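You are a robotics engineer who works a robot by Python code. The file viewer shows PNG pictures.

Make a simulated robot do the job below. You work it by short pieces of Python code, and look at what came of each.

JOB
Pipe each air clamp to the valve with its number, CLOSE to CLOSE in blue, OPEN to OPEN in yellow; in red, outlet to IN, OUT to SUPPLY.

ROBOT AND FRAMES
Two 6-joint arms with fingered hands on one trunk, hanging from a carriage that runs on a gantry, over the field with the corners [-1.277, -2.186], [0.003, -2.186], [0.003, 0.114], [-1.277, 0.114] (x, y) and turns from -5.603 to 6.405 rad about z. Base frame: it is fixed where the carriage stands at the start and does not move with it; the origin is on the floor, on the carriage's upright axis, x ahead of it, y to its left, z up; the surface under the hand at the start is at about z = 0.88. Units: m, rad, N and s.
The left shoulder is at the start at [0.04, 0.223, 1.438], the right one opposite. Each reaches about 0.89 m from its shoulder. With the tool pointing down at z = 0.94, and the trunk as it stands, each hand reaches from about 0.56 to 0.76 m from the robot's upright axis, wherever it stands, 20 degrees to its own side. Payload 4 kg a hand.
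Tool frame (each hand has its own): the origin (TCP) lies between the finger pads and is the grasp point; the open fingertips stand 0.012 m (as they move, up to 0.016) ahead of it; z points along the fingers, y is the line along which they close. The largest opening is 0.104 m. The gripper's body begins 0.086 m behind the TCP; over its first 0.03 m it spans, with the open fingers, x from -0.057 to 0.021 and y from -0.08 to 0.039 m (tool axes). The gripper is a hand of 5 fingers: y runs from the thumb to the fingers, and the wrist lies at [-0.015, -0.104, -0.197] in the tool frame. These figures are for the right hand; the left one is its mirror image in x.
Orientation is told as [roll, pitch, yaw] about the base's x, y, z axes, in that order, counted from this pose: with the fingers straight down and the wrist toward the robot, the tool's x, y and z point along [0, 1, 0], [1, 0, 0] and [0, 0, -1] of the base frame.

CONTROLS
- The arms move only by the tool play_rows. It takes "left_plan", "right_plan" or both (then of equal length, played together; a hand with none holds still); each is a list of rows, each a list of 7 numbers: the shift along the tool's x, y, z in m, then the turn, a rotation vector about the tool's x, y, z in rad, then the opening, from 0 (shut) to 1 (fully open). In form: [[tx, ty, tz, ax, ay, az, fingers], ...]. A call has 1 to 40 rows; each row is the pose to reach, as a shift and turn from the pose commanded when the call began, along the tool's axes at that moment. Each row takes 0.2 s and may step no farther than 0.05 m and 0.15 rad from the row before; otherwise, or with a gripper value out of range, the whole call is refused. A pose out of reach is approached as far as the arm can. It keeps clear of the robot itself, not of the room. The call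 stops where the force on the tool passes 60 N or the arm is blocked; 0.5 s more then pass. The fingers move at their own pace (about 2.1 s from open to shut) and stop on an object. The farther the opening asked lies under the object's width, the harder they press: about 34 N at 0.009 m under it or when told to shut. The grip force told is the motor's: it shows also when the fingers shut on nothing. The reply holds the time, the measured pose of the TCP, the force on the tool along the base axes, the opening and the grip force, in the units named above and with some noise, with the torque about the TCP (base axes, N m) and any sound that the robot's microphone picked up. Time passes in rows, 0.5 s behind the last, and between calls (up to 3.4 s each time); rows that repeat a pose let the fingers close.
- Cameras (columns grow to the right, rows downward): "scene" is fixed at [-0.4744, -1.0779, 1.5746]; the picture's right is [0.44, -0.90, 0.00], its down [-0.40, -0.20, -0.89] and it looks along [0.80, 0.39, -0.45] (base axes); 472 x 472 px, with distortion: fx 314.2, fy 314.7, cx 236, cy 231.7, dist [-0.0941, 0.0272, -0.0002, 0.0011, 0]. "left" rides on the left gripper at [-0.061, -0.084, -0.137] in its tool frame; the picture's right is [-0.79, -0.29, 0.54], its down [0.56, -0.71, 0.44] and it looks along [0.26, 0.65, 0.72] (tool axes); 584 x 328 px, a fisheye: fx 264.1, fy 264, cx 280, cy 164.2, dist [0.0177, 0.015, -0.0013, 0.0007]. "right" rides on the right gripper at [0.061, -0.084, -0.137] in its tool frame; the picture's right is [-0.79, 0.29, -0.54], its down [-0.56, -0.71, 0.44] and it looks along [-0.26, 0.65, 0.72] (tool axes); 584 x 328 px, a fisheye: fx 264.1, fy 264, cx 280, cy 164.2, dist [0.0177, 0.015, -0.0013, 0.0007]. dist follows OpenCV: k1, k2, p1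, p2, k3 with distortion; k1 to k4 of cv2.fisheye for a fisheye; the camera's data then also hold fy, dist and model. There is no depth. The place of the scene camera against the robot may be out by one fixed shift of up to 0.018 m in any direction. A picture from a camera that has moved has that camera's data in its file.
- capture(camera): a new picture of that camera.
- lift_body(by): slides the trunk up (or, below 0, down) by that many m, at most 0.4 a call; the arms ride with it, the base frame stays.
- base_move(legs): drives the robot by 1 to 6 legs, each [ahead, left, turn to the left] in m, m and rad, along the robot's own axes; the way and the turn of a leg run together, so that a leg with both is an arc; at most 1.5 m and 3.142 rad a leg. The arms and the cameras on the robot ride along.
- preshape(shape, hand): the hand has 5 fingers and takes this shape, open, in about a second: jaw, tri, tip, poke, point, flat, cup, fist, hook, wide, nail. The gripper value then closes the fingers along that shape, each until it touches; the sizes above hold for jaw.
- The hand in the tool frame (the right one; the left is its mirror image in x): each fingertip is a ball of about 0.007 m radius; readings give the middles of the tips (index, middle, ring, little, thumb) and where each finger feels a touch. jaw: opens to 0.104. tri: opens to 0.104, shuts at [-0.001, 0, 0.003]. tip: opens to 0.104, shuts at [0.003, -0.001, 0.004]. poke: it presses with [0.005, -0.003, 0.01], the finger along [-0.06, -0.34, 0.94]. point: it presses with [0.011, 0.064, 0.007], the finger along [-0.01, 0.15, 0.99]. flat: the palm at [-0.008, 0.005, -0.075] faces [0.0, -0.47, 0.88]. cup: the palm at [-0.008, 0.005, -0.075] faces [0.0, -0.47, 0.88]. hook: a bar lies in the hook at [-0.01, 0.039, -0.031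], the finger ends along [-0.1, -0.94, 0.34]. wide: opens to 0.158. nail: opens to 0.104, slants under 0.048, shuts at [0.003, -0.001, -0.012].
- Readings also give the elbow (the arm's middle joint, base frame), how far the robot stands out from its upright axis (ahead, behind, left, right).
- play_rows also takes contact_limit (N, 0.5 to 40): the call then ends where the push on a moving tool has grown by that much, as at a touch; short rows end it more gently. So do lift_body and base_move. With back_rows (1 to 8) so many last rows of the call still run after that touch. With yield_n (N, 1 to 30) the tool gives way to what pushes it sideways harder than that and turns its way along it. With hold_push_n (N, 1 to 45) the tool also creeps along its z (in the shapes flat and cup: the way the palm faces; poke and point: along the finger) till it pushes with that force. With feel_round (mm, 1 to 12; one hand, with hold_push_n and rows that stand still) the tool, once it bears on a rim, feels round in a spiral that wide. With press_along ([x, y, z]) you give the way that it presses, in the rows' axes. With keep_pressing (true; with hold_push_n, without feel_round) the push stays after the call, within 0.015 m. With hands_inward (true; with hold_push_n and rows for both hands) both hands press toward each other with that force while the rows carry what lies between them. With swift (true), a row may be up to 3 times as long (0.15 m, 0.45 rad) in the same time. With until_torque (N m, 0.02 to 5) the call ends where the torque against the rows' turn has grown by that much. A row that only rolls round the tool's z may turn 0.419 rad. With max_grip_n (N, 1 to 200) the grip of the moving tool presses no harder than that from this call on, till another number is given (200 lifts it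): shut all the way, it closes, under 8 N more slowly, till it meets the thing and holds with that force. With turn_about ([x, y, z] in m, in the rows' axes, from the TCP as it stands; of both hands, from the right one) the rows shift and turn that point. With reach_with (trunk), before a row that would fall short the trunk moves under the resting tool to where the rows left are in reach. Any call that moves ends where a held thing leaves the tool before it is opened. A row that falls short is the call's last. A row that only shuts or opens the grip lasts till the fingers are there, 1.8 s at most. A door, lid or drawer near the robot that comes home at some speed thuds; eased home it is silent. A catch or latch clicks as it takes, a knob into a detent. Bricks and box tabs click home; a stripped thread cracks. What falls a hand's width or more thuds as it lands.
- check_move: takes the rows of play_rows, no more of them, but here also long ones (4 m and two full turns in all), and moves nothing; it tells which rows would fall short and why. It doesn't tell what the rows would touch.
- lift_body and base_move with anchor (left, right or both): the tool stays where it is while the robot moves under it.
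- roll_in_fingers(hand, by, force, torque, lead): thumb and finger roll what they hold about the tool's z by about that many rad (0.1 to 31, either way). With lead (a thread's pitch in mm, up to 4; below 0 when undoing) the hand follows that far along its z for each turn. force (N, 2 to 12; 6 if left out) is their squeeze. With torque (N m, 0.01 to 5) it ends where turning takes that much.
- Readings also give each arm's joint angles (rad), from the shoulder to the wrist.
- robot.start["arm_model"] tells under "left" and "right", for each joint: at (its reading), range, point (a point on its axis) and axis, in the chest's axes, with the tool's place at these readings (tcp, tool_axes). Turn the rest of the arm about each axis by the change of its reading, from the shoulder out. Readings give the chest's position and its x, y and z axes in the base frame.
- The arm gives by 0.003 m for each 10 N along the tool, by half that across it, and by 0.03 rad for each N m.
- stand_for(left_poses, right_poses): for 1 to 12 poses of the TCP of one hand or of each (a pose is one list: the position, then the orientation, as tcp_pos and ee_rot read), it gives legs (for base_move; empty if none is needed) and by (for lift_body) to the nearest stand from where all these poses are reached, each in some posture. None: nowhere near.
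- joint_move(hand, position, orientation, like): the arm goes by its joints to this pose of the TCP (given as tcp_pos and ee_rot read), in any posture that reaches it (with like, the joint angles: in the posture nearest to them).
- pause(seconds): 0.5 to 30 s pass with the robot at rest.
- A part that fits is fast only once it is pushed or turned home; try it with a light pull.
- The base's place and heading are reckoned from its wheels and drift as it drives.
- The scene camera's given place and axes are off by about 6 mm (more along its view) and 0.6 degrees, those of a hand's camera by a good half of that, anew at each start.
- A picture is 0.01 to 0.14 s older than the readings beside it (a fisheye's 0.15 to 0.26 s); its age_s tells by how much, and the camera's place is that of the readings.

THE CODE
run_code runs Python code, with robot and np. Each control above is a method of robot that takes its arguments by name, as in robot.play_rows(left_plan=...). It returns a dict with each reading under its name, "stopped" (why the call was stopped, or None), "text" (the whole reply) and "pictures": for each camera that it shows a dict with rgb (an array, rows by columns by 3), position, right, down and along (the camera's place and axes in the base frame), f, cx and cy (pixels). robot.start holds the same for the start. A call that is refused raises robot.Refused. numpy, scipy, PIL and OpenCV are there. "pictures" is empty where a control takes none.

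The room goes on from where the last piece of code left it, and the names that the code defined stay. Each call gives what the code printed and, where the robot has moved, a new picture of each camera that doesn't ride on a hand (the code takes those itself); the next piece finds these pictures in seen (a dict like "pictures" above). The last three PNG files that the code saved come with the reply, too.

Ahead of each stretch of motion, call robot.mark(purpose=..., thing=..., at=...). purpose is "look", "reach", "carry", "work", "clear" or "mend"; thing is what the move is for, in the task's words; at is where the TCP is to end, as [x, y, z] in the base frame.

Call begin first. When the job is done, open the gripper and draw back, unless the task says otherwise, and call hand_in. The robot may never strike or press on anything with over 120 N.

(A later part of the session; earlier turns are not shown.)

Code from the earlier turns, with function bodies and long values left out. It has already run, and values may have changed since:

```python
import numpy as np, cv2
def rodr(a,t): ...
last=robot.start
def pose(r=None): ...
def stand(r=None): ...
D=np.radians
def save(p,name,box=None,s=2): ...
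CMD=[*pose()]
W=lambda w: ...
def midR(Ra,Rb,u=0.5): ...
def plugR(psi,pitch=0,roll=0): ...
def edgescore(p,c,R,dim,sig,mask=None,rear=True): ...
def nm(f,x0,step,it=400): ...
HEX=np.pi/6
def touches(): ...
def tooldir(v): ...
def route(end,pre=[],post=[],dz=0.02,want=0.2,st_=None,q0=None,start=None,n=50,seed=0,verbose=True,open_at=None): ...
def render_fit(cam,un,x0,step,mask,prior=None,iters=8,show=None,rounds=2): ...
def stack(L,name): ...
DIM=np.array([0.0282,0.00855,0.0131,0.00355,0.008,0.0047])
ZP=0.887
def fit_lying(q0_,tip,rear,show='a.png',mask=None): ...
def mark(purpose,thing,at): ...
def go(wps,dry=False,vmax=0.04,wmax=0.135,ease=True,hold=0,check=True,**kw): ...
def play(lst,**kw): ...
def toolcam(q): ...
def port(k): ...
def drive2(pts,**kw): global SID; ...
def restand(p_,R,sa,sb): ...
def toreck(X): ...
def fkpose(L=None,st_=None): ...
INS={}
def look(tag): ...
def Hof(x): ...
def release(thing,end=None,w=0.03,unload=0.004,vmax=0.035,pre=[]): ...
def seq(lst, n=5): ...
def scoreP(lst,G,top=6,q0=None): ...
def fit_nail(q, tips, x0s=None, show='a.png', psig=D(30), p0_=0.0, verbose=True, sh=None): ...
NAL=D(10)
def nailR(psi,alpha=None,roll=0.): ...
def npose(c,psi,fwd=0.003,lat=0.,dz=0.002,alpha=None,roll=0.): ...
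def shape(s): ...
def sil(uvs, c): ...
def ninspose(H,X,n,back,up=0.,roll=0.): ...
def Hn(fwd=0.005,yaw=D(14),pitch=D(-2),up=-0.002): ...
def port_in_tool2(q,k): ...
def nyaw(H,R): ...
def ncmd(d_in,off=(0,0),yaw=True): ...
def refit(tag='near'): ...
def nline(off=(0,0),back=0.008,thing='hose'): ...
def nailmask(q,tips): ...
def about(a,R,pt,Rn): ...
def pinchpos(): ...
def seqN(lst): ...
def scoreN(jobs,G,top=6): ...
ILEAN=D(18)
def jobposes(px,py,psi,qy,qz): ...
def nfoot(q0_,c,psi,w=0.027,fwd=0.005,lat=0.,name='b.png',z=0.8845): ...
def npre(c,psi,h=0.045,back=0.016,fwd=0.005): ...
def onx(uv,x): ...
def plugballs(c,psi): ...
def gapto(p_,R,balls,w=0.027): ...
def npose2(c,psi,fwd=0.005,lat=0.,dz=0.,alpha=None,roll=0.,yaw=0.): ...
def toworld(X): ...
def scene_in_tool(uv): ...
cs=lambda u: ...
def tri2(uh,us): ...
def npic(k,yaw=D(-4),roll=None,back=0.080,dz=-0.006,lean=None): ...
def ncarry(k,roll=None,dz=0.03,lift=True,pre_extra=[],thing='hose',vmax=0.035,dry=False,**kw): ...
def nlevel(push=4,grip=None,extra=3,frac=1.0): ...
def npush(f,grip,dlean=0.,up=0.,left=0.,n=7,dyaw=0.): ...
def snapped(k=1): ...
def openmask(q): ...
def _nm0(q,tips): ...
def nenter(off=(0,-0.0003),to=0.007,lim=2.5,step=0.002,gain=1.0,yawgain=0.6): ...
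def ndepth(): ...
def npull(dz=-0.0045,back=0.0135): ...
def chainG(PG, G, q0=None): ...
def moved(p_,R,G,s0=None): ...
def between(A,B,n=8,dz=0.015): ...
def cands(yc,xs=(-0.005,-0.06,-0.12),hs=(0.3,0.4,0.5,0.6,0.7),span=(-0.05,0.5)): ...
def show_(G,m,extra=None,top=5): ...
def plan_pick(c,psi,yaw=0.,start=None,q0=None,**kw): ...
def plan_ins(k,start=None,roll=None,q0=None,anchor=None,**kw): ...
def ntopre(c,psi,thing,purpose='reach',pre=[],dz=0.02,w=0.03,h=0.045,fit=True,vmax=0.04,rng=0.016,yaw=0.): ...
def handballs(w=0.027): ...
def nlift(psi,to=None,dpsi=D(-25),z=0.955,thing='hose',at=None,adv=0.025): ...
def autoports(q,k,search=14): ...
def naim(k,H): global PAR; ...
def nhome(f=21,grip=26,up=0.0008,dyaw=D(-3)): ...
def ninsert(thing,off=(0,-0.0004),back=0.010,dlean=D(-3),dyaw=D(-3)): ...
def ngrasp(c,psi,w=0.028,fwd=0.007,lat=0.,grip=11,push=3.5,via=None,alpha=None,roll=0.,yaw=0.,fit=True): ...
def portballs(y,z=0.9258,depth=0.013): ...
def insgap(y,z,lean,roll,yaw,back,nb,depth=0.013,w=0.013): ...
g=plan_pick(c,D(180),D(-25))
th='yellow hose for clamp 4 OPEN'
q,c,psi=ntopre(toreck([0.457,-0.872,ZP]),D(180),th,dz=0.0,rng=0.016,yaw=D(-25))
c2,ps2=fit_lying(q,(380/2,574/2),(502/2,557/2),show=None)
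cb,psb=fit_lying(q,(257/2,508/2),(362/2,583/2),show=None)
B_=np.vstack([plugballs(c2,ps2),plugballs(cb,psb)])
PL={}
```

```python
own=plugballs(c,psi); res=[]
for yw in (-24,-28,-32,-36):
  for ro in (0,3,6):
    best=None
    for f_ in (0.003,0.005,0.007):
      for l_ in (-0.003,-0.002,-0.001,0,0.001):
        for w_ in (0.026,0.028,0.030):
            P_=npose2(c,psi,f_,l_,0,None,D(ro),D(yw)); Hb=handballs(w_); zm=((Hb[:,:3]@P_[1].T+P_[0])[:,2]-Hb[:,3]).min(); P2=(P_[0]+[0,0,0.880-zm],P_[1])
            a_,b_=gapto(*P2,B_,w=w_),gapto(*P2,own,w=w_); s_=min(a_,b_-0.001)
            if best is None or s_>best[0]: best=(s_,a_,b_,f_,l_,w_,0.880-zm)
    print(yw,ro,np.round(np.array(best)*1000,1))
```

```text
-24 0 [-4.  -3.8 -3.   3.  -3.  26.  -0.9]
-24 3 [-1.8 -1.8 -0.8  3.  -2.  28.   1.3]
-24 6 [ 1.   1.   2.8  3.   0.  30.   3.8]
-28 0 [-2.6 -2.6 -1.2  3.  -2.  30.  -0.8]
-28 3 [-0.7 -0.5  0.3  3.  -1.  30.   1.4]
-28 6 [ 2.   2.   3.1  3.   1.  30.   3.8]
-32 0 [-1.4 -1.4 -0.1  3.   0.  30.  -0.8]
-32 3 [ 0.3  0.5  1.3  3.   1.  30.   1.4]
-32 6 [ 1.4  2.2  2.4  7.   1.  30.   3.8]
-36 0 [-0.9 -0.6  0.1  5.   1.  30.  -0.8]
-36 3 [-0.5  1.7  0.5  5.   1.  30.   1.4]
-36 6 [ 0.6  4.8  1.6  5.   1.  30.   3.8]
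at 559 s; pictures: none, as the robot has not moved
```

```python
def ngrasp(c,psi,w=0.028,fwd=0.007,lat=0.,grip=11,push=3.5,via=None,alpha=None,roll=0.,yaw=0.,fit=True,dz=0.):
    g,Rg=npose2(c,psi,fwd,lat,dz,alpha,roll,yaw); off=CMD[0]-pose()[0]; off[2]=0; g=g+off*0.5
    go((via or [])+[(g+[0,0,0.016],Rg,W(w+0.001)),(g,Rg,W(w))],vmax=0.02,wmax=0.12)
    a=CMD[0].copy(); R=CMD[1].copy(); touches()
    play([(a,R,W(w))]*2+[(a,R,0.0)]*5,max_grip_n=grip,hold_push_n=push,press_along=tooldir([0,0,-1]))
    if last['right_grip_force']<2.4: play([(CMD[0].copy(),CMD[1].copy(),0.0)]*3)
    touches(); q=look('shut'); save(q,'r2.png'); return q,(fit_nail(q,q['tips'],p0_=-(NAL if alpha is None else alpha)) if fit else None)
PLW={k:(toworld(v[0])[0],v[1]) for k,v in PL.items()}
q,H=ngrasp(c,psi,0.030,0.005,0.0,roll=D(4),yaw=D(-29),dz=0.002)
```

```text
rows 5 max err 0.0000 min margin 0.64 max dq 0.17 end q [-0.44  0.73  1.8   0.87 -0.79 -0.07]
R t 560.2 stop None | tcp [ 0.4663 -0.8731  0.8784] rpy [0.146, 0.112, 0.598] F [0.5, 0.6, 4.9] T [0.01, -0.02, -0.01] w 0.0314 g 0.0
tips tool [ 0.0084  0.0205 -0.0124  0.0001 -0.0238 -0.0131] world [ 0.4807 -0.8554  0.8895  0.449  -0.8871  0.894 ]
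  touch 4 [-0.0063, -0.045, -0.0125] rel [-0.0064 -0.0212  0.0006] world [ 0.4349 -0.9042  0.8948]
R t 562.9 stop None | tcp [ 0.4671 -0.8728  0.8785] rpy [0.146, 0.114, 0.586] F [2.3, 1.6, 4.3] T [0.03, -0.03, -0.04] w 0.0096 g 11.1
    right_mean force : [1.31, 1.18, 3.26]
tips tool [ 0.0064  0.0086 -0.0117 -0.0005 -0.0166 -0.0137] world [ 0.4728 -0.8634  0.8899  0.456  -0.8831  0.8938]
  touch 0 [0.0035, 0.0033, -0.0074] rel [-0.0029 -0.0053  0.0043] world [ 0.4693 -0.8685  0.8859]
  touch 4 [0.003, -0.0136, -0.0082] rel [0.0035 0.003  0.0055] world [ 0.4557 -0.8783  0.8885]
in pinch fwd,lat,up [-3.9 -0.2 -4. ] yaw,pitch,roll [ -0.9 -27.9  55.7] sd [0.5 0.8] rms 10.2 tip [21.6 -3.5  1.8]
at 563 s; pictures: scene, r2.png, a.png
```

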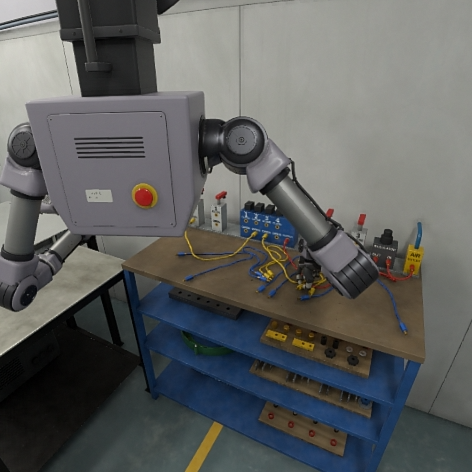

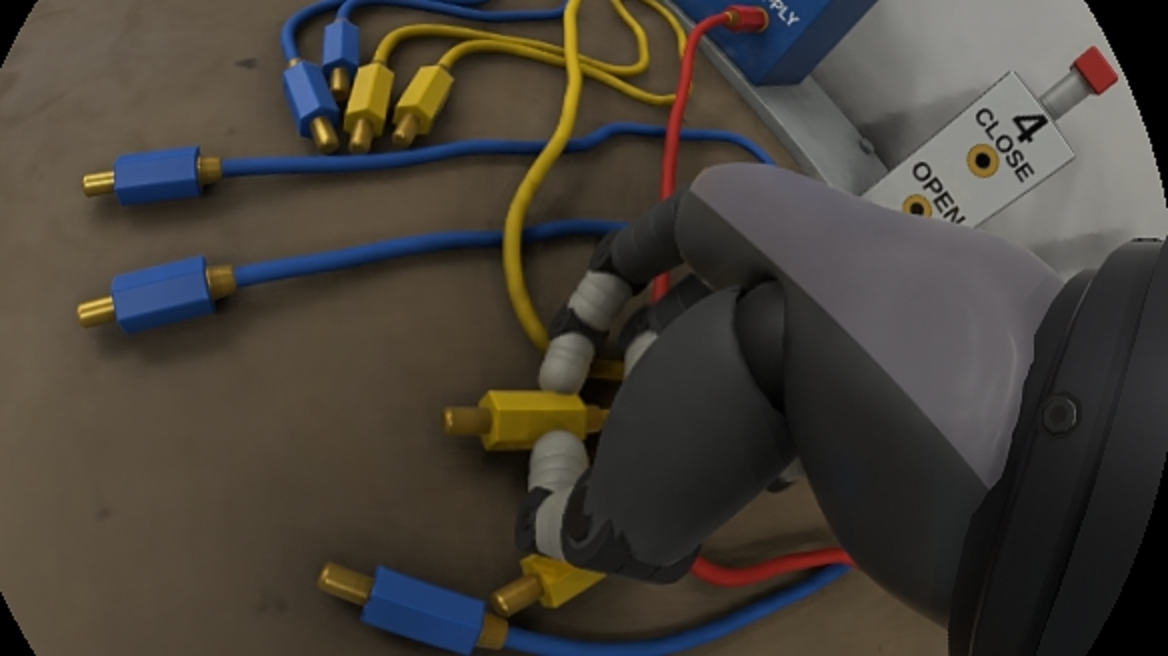

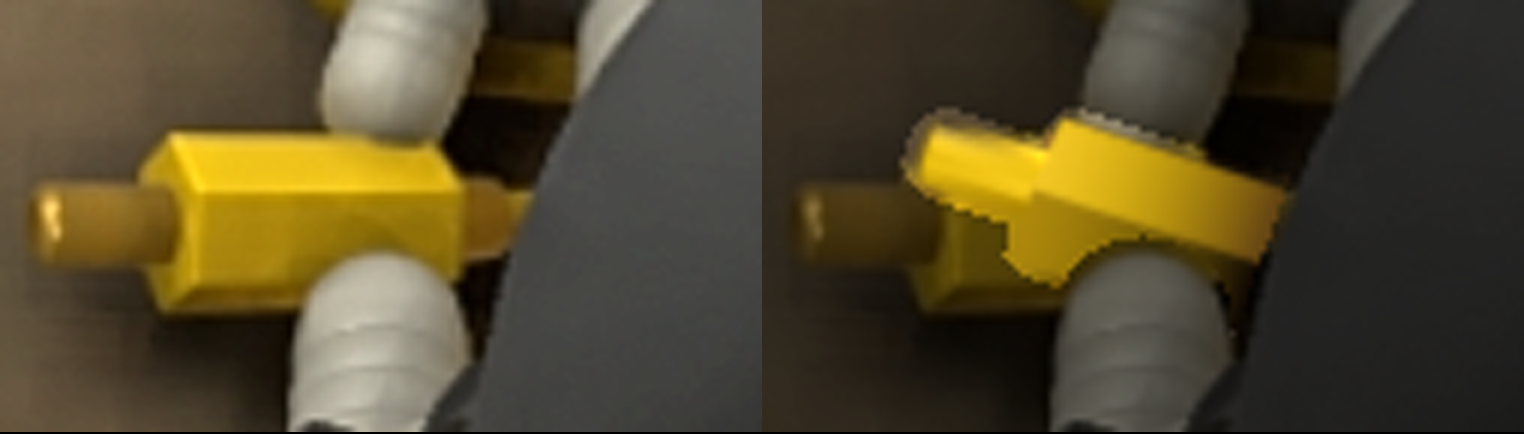

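```python
x0s=[np.array([fw,0,u,y0,p_,r0]) for fw in (0.005,0.008) for u in (-0.005,-0.0035,-0.002) for y0 in (0.2,0.3,0.4) for p_ in (-0.25,-0.15,-0.05) for r0 in (HEX,HEX+0.2,HEX-0.2)]
H=fit_nail(q,q['tips'],x0s=x0s,p0_=D(-10)); a,R=pose(); print(a+R@H['c'],R@H['d'])
c2,ps2=fit_lying(q,(500/2,603/2),(620/2,548/2),show=None)
```

```text
in pinch fwd,lat,up [ 7.   0.9 -4.3] yaw,pitch,roll [30.7 -5.9 31.7] sd [0.2 0.3] rms 6.5 tip [ 31.4 -21.9  -5. ]
[ 0.4575 -0.8709  0.8882] [-0.8943  0.4401  0.0807]
lying [ 0.4308 -0.8995] dz 0.0 psi,pitch,roll [223.   -0.1  -5.5] rms 7.0
at 563 s; pictures: a.png
```

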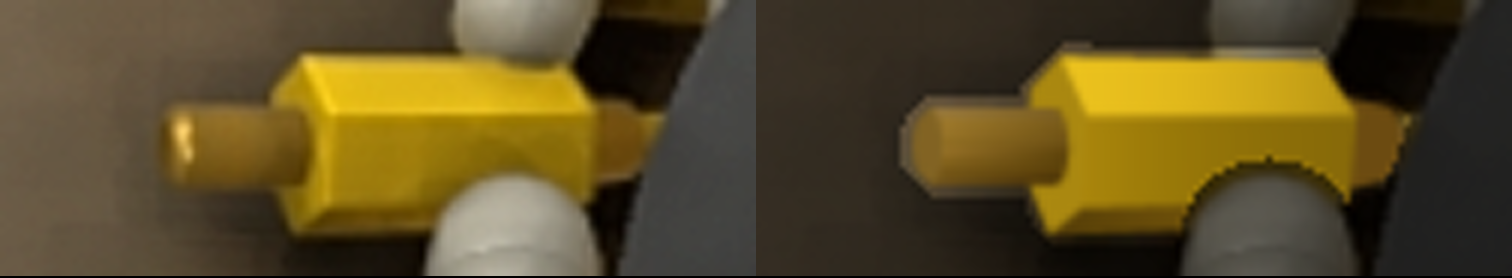

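```python
a,R=CMD[0].copy(),CMD[1].copy(); dv=np.array([-0.007,0.028,0.]); mark('mend',th,a+dv)
play([(a+dv*u+[0,0,0.0005],R,0.0) for u in (0.25,0.6,0.9,1,1)]); touches()
q=look('slid'); save(q,'r2.png'); H=fit_nail(q,q['tips'],x0s=[H['x'],H['x']+[0,0,0,-0.15,0,0],H['x']+[0,0,0,0.1,0,0]],p0_=D(-10)); a,R=pose(); print(a+R@H['c'],R@H['d'])
```

```text
R t 564.6 stop None | tcp [ 0.459  -0.8484  0.8791] rpy [0.145, 0.119, 0.584] F [2.1, -3.1, 2.7] T [0.05, -0.05, -0.11] w 0.0067 g 10.8
tips tool [ 0.0069  0.0072 -0.0113 -0.0005 -0.0166 -0.0137] world [ 0.4633 -0.8393  0.8903  0.4479 -0.8587  0.8945]
  touch 0 [0.0033, 0.0024, -0.0078] rel [-0.0036 -0.0048  0.0035] world [ 0.4606 -0.8448  0.887 ]
  touch 4 [0.0015, -0.0128, -0.0072] rel [0.002  0.0038 0.0065] world [ 0.4489 -0.8546  0.8879]
in pinch fwd,lat,up [ 6.4  0.9 -5.1] yaw,pitch,roll [ 27.3 -10.7  31.7] sd [0.2 0.3] rms 6.6 tip [ 31.3 -20.2  -1.2]
[ 0.4495 -0.8468  0.8873] [-0.8699  0.4933 -0.0037]
at 565 s; pictures: scene, r2.png, a.png
```

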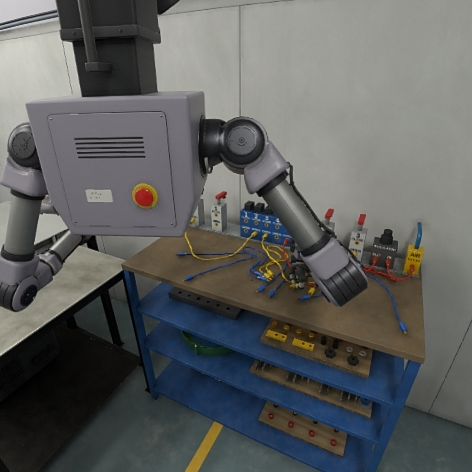

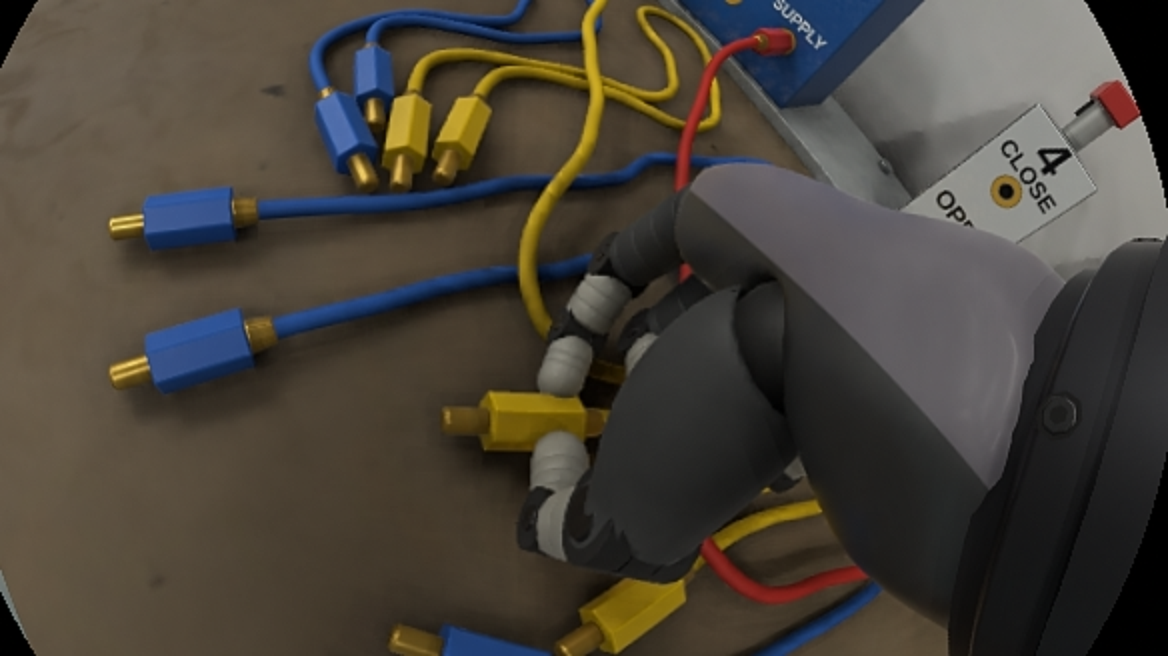

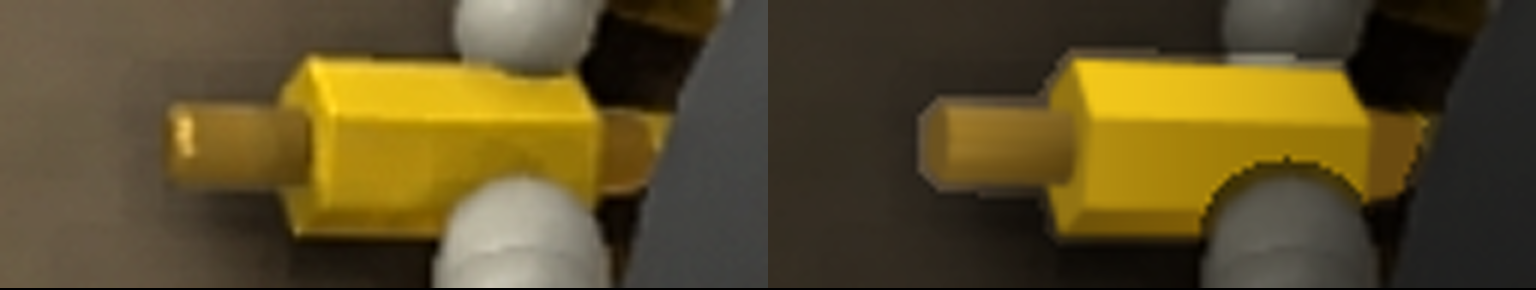

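```python
c=a+R@H['c']; c[2]=ZP; d_=R@H['d']; psi=np.arctan2(d_[1],d_[0])
c2,ps2=fit_lying(q,(560/2,648/2),(685/2,585/2),show=None)
g,Rg=npose2(c,psi,0.007,0,0.0,None,0,D(-9)); print('gap',gapto(g,Rg,plugballs(c2,ps2),w=0.026), g-pose()[0])
a,R=CMD[0].copy(),CMD[1].copy(); cur=pose()[0]
play([(cur+[0,0,0.001],R,W(0.027))]*2+[((cur+g)/2,midR(R,Rg,0.5),W(0.027)),(g,Rg,W(0.027))]); touches()
a,R=CMD[0].copy(),CMD[1].copy()
play([(a,R,W(0.027))]*2+[(a,R,0.0)]*5,max_grip_n=11,hold_push_n=3.5,press_along=tooldir([0,0,-1])); touches()
q=look('shut'); save(q,'r2.png'); H=fit_nail(q,q['tips'],p0_=-NAL)
```

```text
numpy/_core/fromnumeric.py:3860: RuntimeWarning: Mean of empty slice.
  return _methods._mean(a, axis=axis, dtype=dtype,
numpy/_core/_methods.py:136: RuntimeWarning: invalid value encountered in divide
  ret = um.true_divide(
numpy/_core/_methods.py:144: RuntimeWarning: invalid value encountered in scalar divide
  ret = ret.dtype.type(ret / rcount)
code57:46: RuntimeWarning: divide by zero encountered in scalar divide
  Hs=J.T@J+1e-4*np.eye(len(x)); du=-np.linalg.solve(Hs,J.T@r0); du*=min(1,6/np.abs(du).max())
code57:55: RuntimeWarning: Mean of empty slice.
  return x,sd,float(np.sqrt((rr**2).mean()))
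lying [ 0.446  -0.9122] dz 0.0 psi,pitch,roll [166.   0.  30.] rms nan
gap 0.016728698679228125 [ 0.0005 -0.001  -0.0037]
R t 566.0 stop None | tcp [ 0.4575 -0.8519  0.8763] rpy [0.167, 0.048, 0.623] F [-0.3, -1.0, 2.8] T [0.06, -0.1, -0.01] w 0.0306 g 0.0
tips tool [ 0.0082  0.0214 -0.0115  0.     -0.0222 -0.0124] world [ 0.4718 -0.8341  0.888   0.4412 -0.8662  0.8896]
R t 568.1 stop None | tcp [ 0.46   -0.8505  0.8755] rpy [0.168, 0.044, 0.622] F [1.3, 0.3, 4.0] T [0.04, -0.04, -0.01] w 0.0117 g 4.9
    right_mean force : [1.2, -0.3, 3.65]
tips tool [ 0.0069  0.011  -0.0123  0.     -0.0159 -0.0133] world [ 0.4666 -0.8399  0.8883  0.4489 -0.8612  0.8893]
  touch 0 [0.0045, 0.0069, -0.0098] rel [-0.0024 -0.0041  0.0025] world [ 0.4643 -0.8439  0.8856]
  touch 4 [0.0027, -0.0111, -0.0091] rel [0.0027 0.0048 0.0042] world [ 0.4507 -0.8558  0.8854]
in pinch fwd,lat,up [ 7.6  0.7 -2.4] yaw,pitch,roll [ 23.7 -15.2  30.7] sd [0.2 0.3] rms 5.7 tip [ 33.4 -16.3  -1.4]
at 568 s; pictures: scene, r2.png, a.png
```

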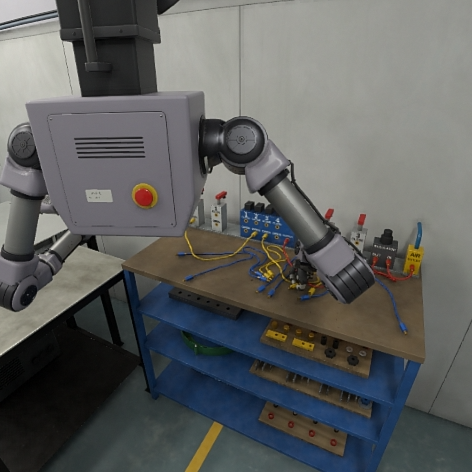

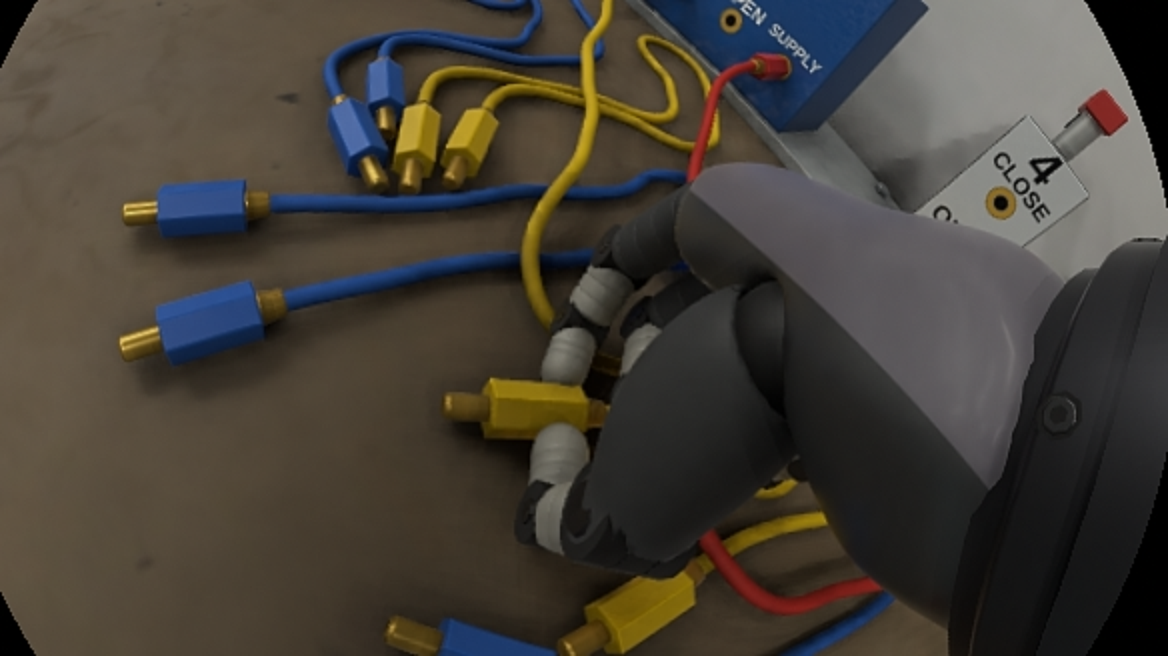

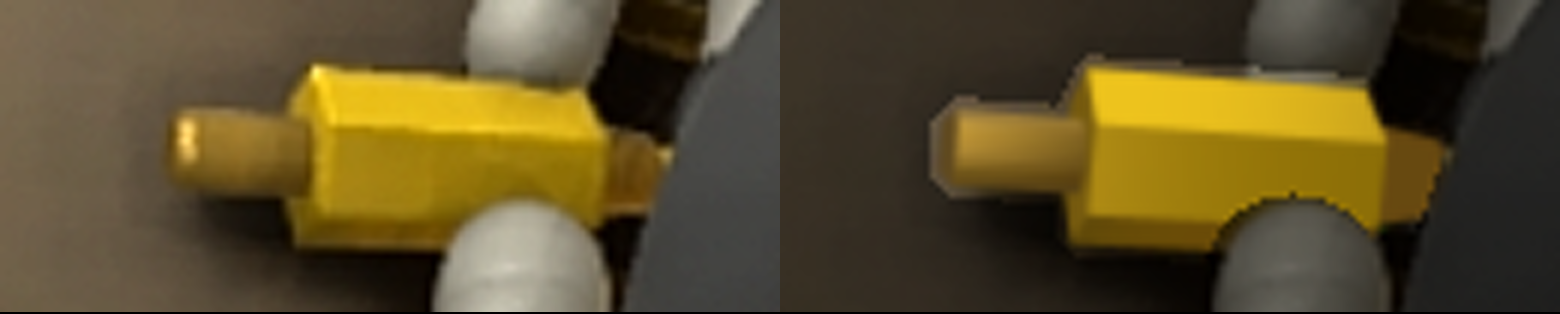

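```python
k='c4O'
nlift(D(141),to=(0.485,-0.84),dpsi=D(-25),z=0.955,thing=th,at=npic(k)[0]); g=plan_ins(k)
q=look('lifted'); save(q,'r2.png'); H=fit_nail(q,q['tips'],p0_=D(-5))
```

```text
rows 6 max err 0.0000 min margin 0.50 max dq 0.25 end q [-0.47  0.69  2.01  0.4  -0.86  0.65]
R t 569.8 stop None | tcp [ 0.488  -0.8415  0.9436] rpy [0.167, 0.051, 0.181] F [0.0, 0.2, 0.0] T [0.0, -0.03, 0.02] w 0.008 g 11.3
tips tool [ 0.0077  0.009  -0.0111 -0.0005 -0.0147 -0.0133] world [ 0.4964 -0.8341  0.9554  0.4747 -0.8467  0.9574]
  touch 0 [0.0033, 0.0047, -0.0066] rel [-0.0044 -0.0043  0.0045] world [ 0.4926 -0.8385  0.9504]
  touch 4 [0.002, -0.0099, -0.008] rel [0.0025 0.0048 0.0053] world [ 0.4786 -0.8426  0.9523]
   [-0.005  -0.6051  0.6     1.438 ] q 0.31 sc 0.29
   [-0.005  -0.6051  0.7     1.438 ] q 0.33 sc 0.28
   [-0.005  -0.5701  0.6     1.438 ] q 0.31 sc 0.27
   [-0.005  -0.6401  0.6     1.438 ] q 0.30 sc 0.26
   [-0.005  -0.5701  0.7     1.438 ] q 0.30 sc 0.26
   here 0.09
in pinch fwd,lat,up [ 8.1  1.4 -3.4] yaw,pitch,roll [ -4.1 -31.1  24.3] sd [0.4 0.5] rms 10.5 tip [32.  -2.2  9. ]
at 570 s; pictures: scene, r2.png, a.png
```

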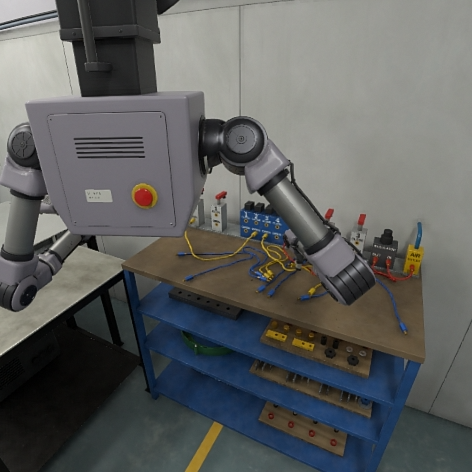

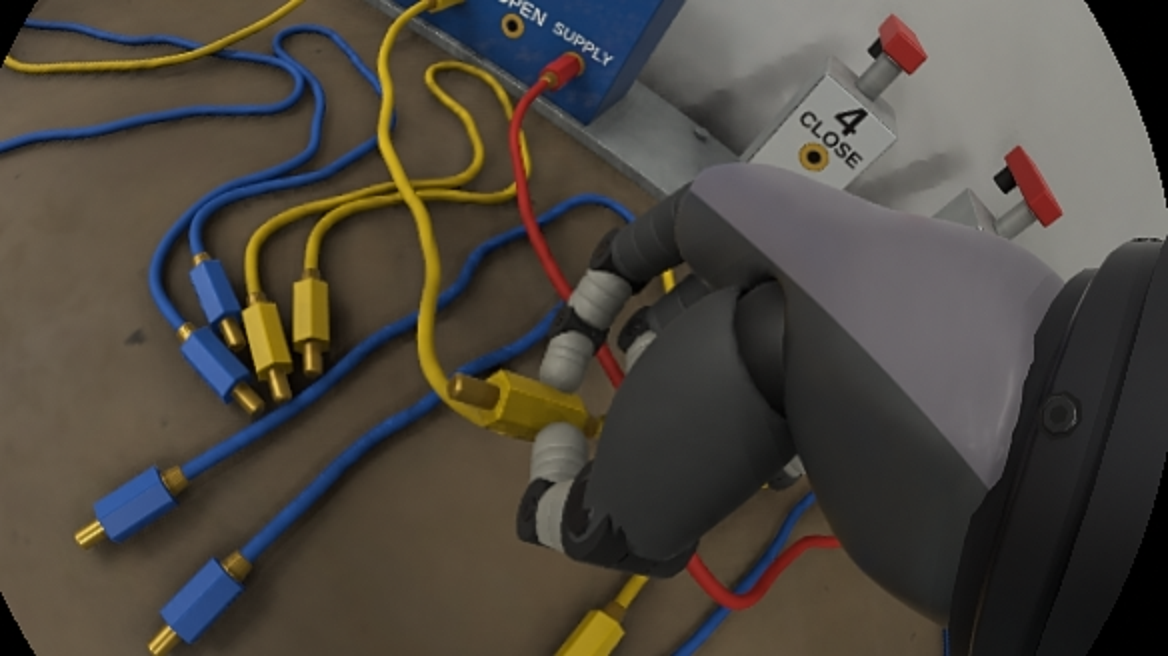

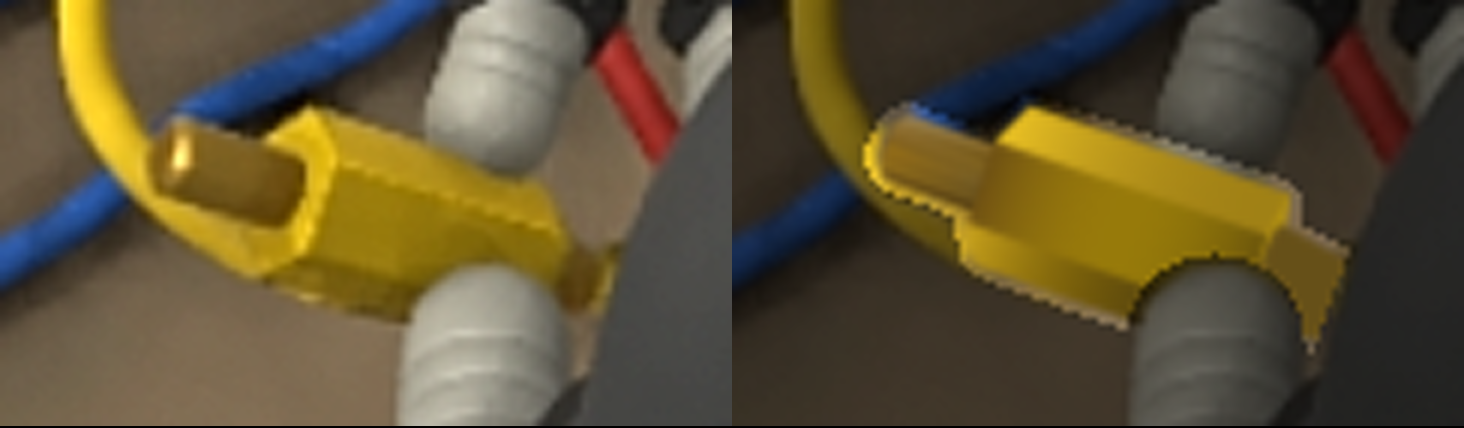

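```python
def wide_x0(): return [np.array([fw,0,u,y0,p_,r0]) for fw in (0.002,0.005,0.008) for u in (-0.005,-0.003,-0.001) for y0 in (0.1,0.25,0.4,0.55) for p_ in (-0.35,-0.15,0.05,0.25,0.45,0.65) for r0 in (HEX,HEX+0.35,HEX-0.35)]
def fit_nail2(q,n=3,x0=None,p0_=0.,show='a.png'):
    tc=toolcam(q); tips=q['tips']; m=nailmask(q,tips); mid=(tips[0]+tips[4])/2; B=np.diag([1.,-1,-1])
    def un(x):
        Rp=B@plugR(x[3],x[4],0); return mid+Rp@x[:3],Rp@rodr([1,0,0],x[5]),DIM
    pri=lambda x:np.array([x[1]/0.001,(x[2]+0.002)/0.0025,(x[3]-D(16))/D(15),(x[4]-p0_)/D(35)])
    def f(x,sig):
        c,R,_=un(x); return -edgescore(tc,c,R,DIM,sig,m,rear=False)+0.05*(pri(x)**2).sum()
    st=wide_x0(); sc=np.array([f(x,1.0) for x in st]); C=[] if x0 is None else [x0]
    for p_ in sorted({x[4] for x in st}):
        I=[i for i,x in enumerate(st) if x[4]==p_]; C+= [st[i] for i in sorted(I,key=lambda i:sc[i])[:2]]
    O=[]
    for x in C:
        for sig in (1.0,0.5): x,s=nm(lambda x:f(x,sig),x,np.array([0.001,0.0007,0.0007,0.03,0.03,0.1])*sig,250)
        O.append((s,x))
    O.sort(key=lambda t:-t[0]); U=[]
    for s,x in O:
        if all(abs(x[4]-u[4])+abs(x[3]-u[3])>0.12 for u in U): U.append(x)
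    best=None
    for x in U[:n]:
        sh=[]; x2,sd,rms=render_fit(tc,un,x,[0.0002,0.0003,0.0003,0.01,0.015,0.02],m,prior=lambda x:2*pri(x),show=sh,rounds=3)
        if best is None or rms<best[1]: best=(x2,rms,sh)
    x,rms,sh=best; c,R,_=un(x); tip=c+R[:,0]*(DIM[0]/2+DIM[2]); stack(sh,show)
    print('in pinch fwd,lat,up',np.round(x[:3]*1000,1),'yaw,pitch,roll',np.round(np.degrees(x[3:]),1),'rms %.1f'%rms,'tip',np.round(tip*1000,1))
    return dict(x=x,c=c,R=R,tip=tip,d=R[:,0])
import time; t0=time.time(); H=fit_nail2(q); print(time.time()-t0, pose()[1]@H['d'])
```

```text
in pinch fwd,lat,up [ 6.5  1.3 -3.9] yaw,pitch,roll [19.3  8.  31.2] rms 6.5 tip [ 35.2 -15.2 -13. ]
18.746882677078247 [-0.4684  0.828   0.3084]
at 570 s; pictures: a.png
```

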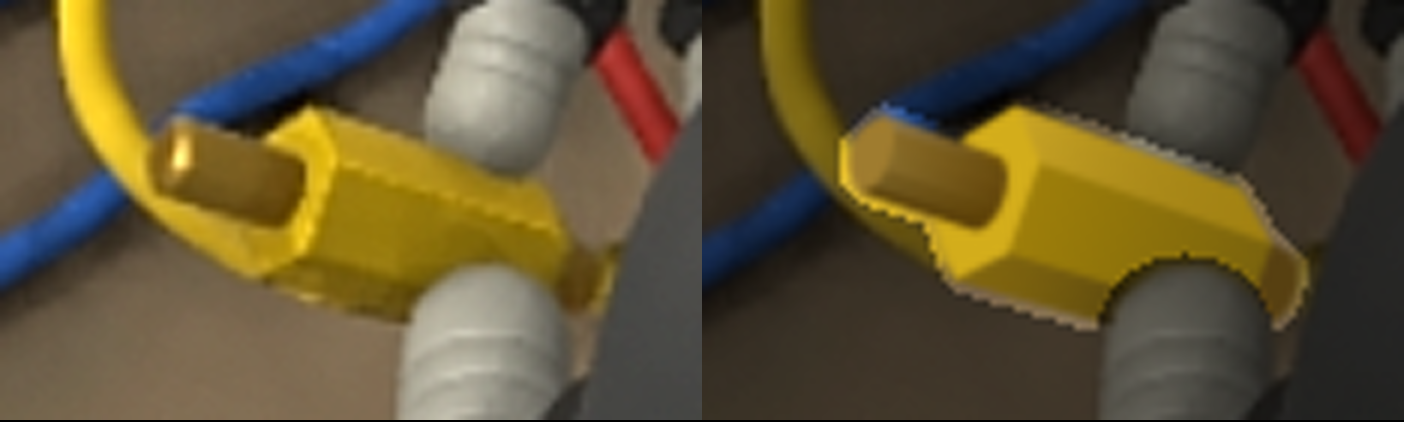

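```python
def plan_ins(k,start=None,roll=None,q0=None,anchor=None,lean=None,span=(0.0,0.45),**kw):
    X,n=port(k); G=cands(X[1],xs=(-0.005,),span=span,**kw); S=(start or CMD); A=moved(*S,G); ln=ILEAN if lean is None else lean; pic=npic(k,roll=roll,lean=ln); fin=npic(k,yaw=D(-10),roll=roll,back=0.014,dz=0,lean=ln-D(4)); T=lambda x:(np.tile(x[0],(len(G),1)),np.tile(x[1],(len(G),1,1)))
    m,Q=chainG([A]+between(A,pic)+[T(fin)],G,q0); ex=-3*np.maximum(0,A[0][:,0]-0.58)
    det=np.linalg.norm(A[0]-S[0],axis=1)+np.linalg.norm(A[0]-pic[0],axis=1)-np.linalg.norm(S[0]-pic[0]); ex=ex-0.7*det
    if anchor is not None: ex=ex-3*np.maximum(0,np.linalg.norm(A[0][:,:2]-anchor,axis=1)-0.40)
    g=show_(G,m.min(0),ex); print('   hand after drive',restand(*S,stand(),g)[0]); return g
g=plan_ins('c4O')
```

```text
[-0.005  -0.6751  0.6     1.438 ] q 0.27 sc 0.21
   [-0.005  -0.7101  0.6     1.438 ] q 0.26 sc 0.20
   [-0.005  -0.6401  0.6     1.438 ] q 0.30 sc 0.20
   [-0.005  -0.6051  0.6     1.438 ] q 0.31 sc 0.18
   [-0.005  -0.6401  0.5     1.438 ] q 0.21 sc 0.18
   here 0.09
   hand after drive [ 0.526  -0.806   0.9433]
at 570 s; pictures: none, as the robot has not moved
```

```python
def ncarry(k,roll=None,dz=0.03,lift=True,pre_extra=[],thing='hose',vmax=0.035,dry=False,x0=None,**kw):
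    e=npic(k,roll=roll,**kw); a=CMD[0].copy(); R=CMD[1].copy()
    pre=([(a+[0,0,0.014],R,0.0),(a+[0.003,0,0.045],midR(R,e[1],0.04),0.0)] if lift else [])+pre_extra
    wps=route((*e,0.0),pre=pre,dz=dz)
    if dry: go(wps,vmax=vmax,wmax=0.14,dry=True); return wps
    mark('carry',thing,e[0]); go(wps,vmax=vmax,wmax=0.14,hold=2); touches()
    q=look(k); save(q,'r2.png')
    if last['right_width']<0.003: print('EMPTY'); return q,None
    H=fit_nail2(q,x0=x0); print('   world dir',pose()[1]@H['d']); return q,H
mark('carry',th,npic(k)[0]); drive2([(-0.005,-0.69,0.6)])
q,H=ncarry(k,lift=False,dz=0.012,thing=th,x0=H['x'],lean=D(22))
```

```text
R t 571.2 stop None | tcp [ 0.5244 -0.8215  0.943 ] rpy [0.165, 0.05, 0.382] F [0.0, 0.2, -0.3] T [-0.01, 0.01, 0.02] w 0.008 g 11.1
stand [-0.0043 -0.6876  0.6     1.4386]
route [-0.02  0.01 -0.01 -0.02  0.02 -0.12] q min 0.31 len 0.13 rows 19 clear 0.033
rows 19 max err 0.0000 min margin 0.31 max dq 0.13 end q [ 0.16  0.3   1.32 -0.27 -1.69  2.56]
R t 575.5 stop None | tcp [ 0.6331 -0.8886  0.9059] rpy [0.365, 0.133, -1.903] F [-1.4, 0.1, 0.1] T [0.01, 0.02, 0.0] w 0.0079 g 11.9
    right_mean force : [-1.01, 0.19, -0.08]
tips tool [ 0.0077  0.009  -0.0111 -0.0012 -0.0139 -0.0136] world [ 0.6327 -0.8997  0.9177  0.6314 -0.8752  0.9199]
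  touch 0 [0.0034, 0.0048, -0.0061] rel [-0.0043 -0.0042  0.005 ] world [ 0.6322 -0.8943  0.9121]
  touch 4 [0.001, -0.0098, -0.0089] rel [0.0022 0.0041 0.0047] world [ 0.6338 -0.8798  0.9158]
in pinch fwd,lat,up [ 6.5  0.6 -5.3] yaw,pitch,roll [17.8 -1.5 34.5] rms 5.0 tip [ 34.9 -13.3  -6.1]
   world dir [ 0.9347 -0.0464  0.3525]
at 576 s; pictures: scene, r2.png, a.png
```

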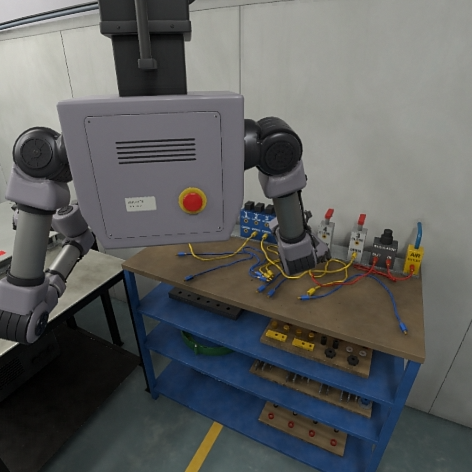

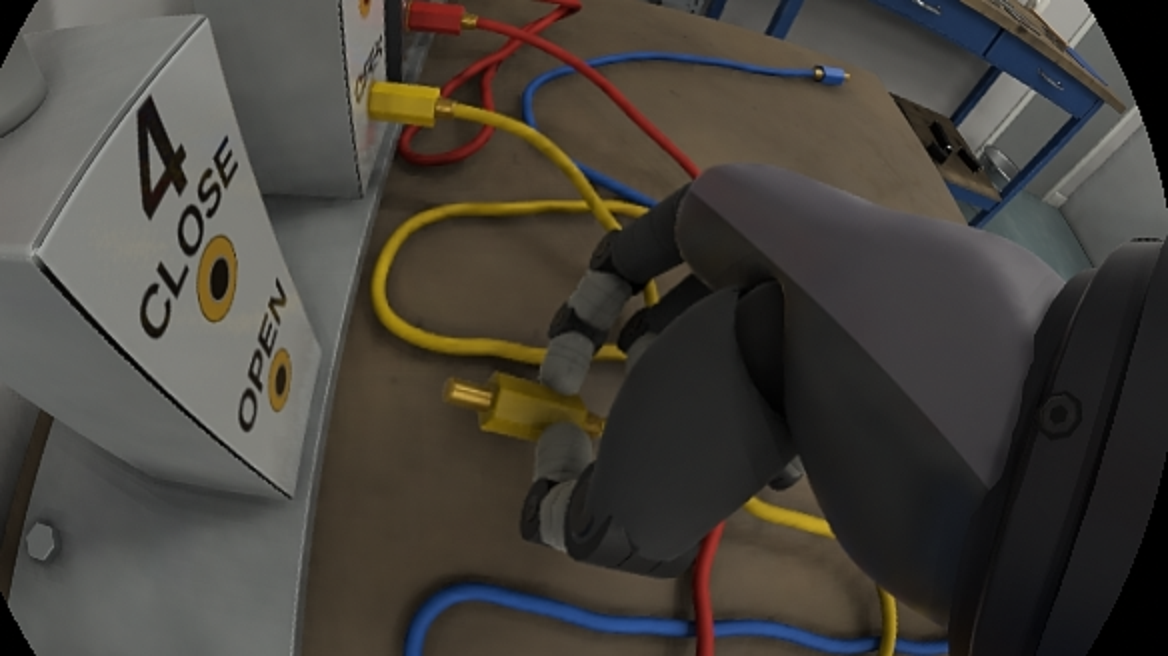

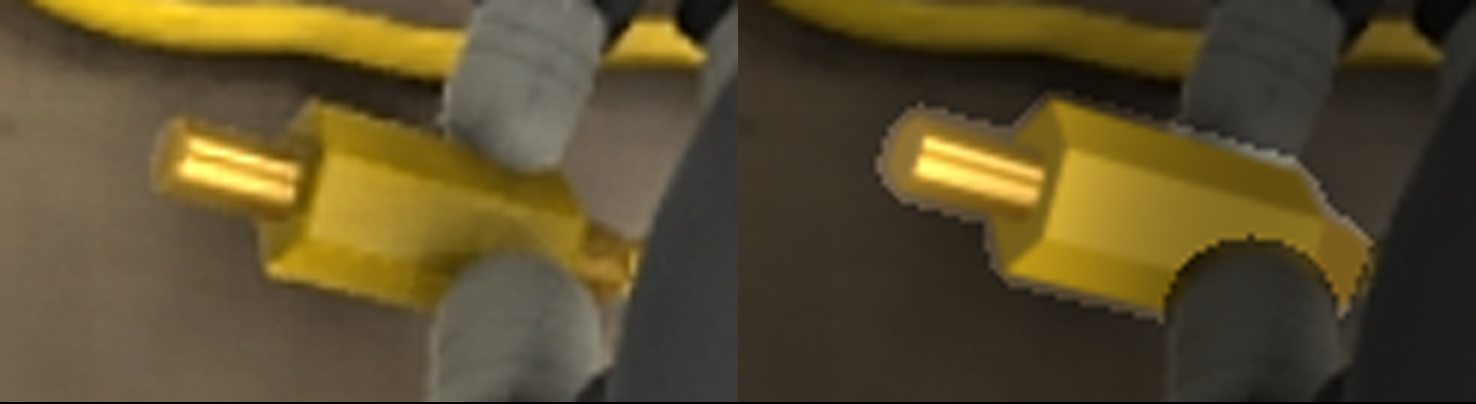

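```python
def ncmd(d_in,off=(0,0),yaw=True,dlean=0.):
    a,R=fkpose(st_=INS['st']); Hh=INS['H']; y,p_=nyaw(Hh,R); Rd=rodr(INS['z'],-y)@R if yaw else R; Rd=rodr(INS['l'],-dlean)@Rd
    pd=INS['X']+d_in*INS['n']+off[0]*INS['l']+off[1]*INS['z']-Rd@Hh['tip']; return CMD[0]+CMD[1]@(R.T@(pd-a)),CMD[1]@(R.T@Rd)
def nline(off=(0,0),back=0.008,thing='hose',dlean=0.):
    pc,Rc=ncmd(-back,off,dlean=dlean); nn=INS['n']; mark('work',thing,pc+nn*(back+0.012))
    go([(pc-nn*0.012,Rc,0.0),(pc,Rc,0.0)],vmax=0.022,hold=1,check=False); return refit()
q,H=naim(k,H)
pc,Rc=ncmd(-0.010,(0,-0.0004),dlean=D(-5)); print(np.degrees(nyaw(H,Rc)), pc+Rc@[0.061,-0.084,-0.137])
```

```text
in pinch fwd,lat,up [ 6.3  0.6 -5.4] yaw,pitch,roll [17.4 -2.4 34.6] sd [0.2 0.3] rms 5.2 tip [ 34.8 -13.   -5.6]
   c4O [139.8 189.7] shift [-0.8 -0.9] score 11.3
   c4C [109.1 139.1] shift [-0.3  0.2] score 15.5
   tip - port (in, left, up) mm [-48.2  -2.3   0.7]
   world yaw,pitch [-3.3 19.7] e [-0.  -0.   1.4  0.3  0.1 -0. ] stand [-0.6 -0.1 -0.3]
[-0.2225 14.6288] [ 0.7075 -0.8303  1.0663]
at 576 s; pictures: r2.png, a.png, b.png
```

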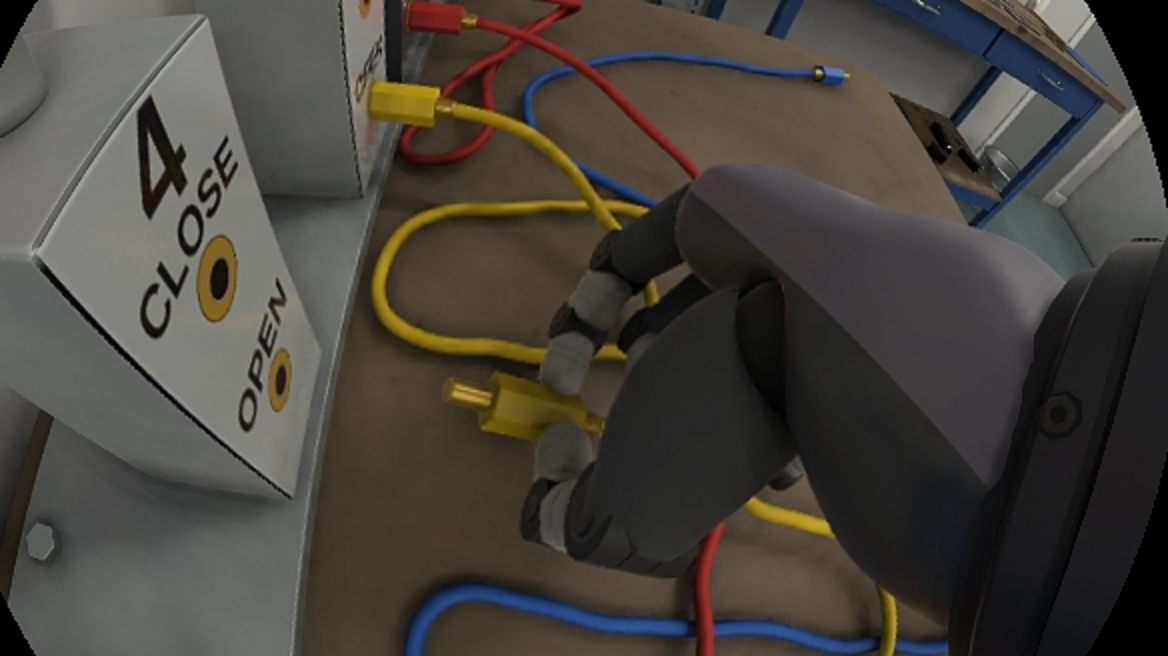

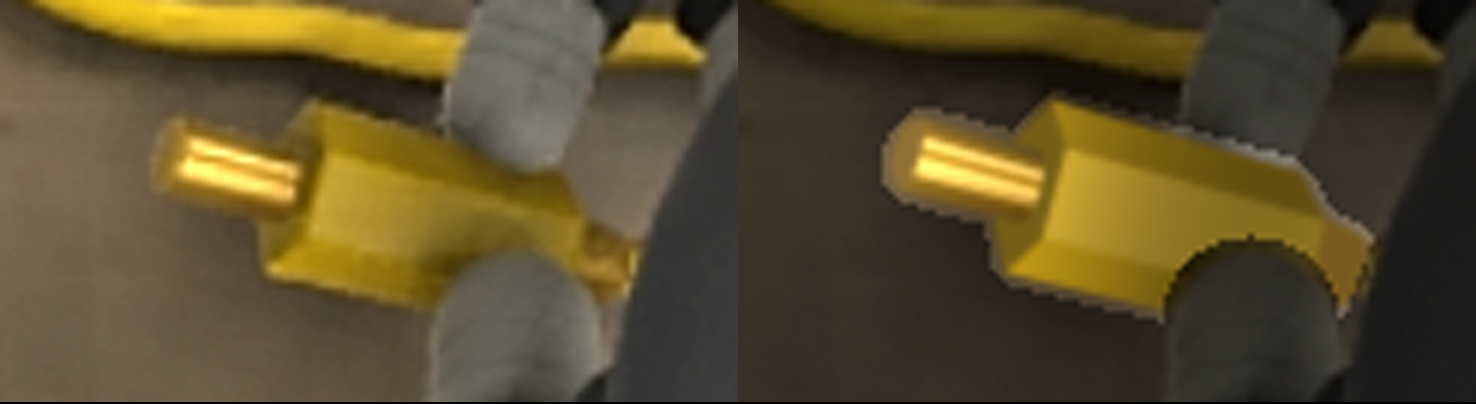

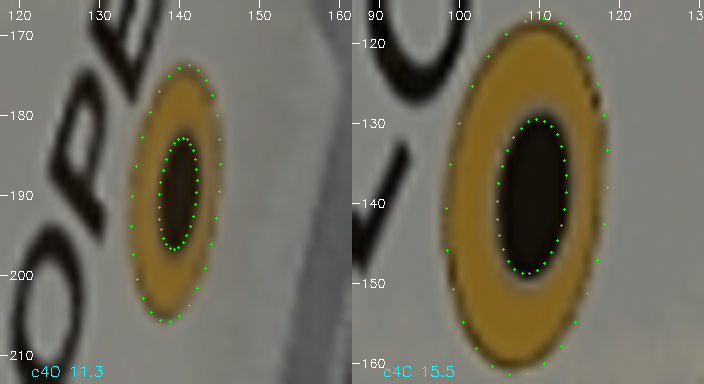

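```python
q,H=nline(off=(0,-0.0004),back=0.010,thing=th,dlean=D(-8))
```

```text
R t 576.9 stop None | tcp [ 0.6689 -0.8892  0.911 ] rpy [0.227, 0.098, -1.858] F [-0.5, -0.3, 0.1] T [0.02, -0.01, 0.03] w 0.0079 g 10.7
in pinch fwd,lat,up [ 5.8  0.4 -6. ] yaw,pitch,roll [17.5 -1.  35.4] sd [0.3 0.4] rms 5.2 tip [ 34.5 -12.7  -5.7]
   world yaw,pitch [ 0.1 13.1]
   tip - port (in, left, up) mm [-9.4 -0.4 -0.2]
at 577 s; pictures: scene, r2.png, a.png
```

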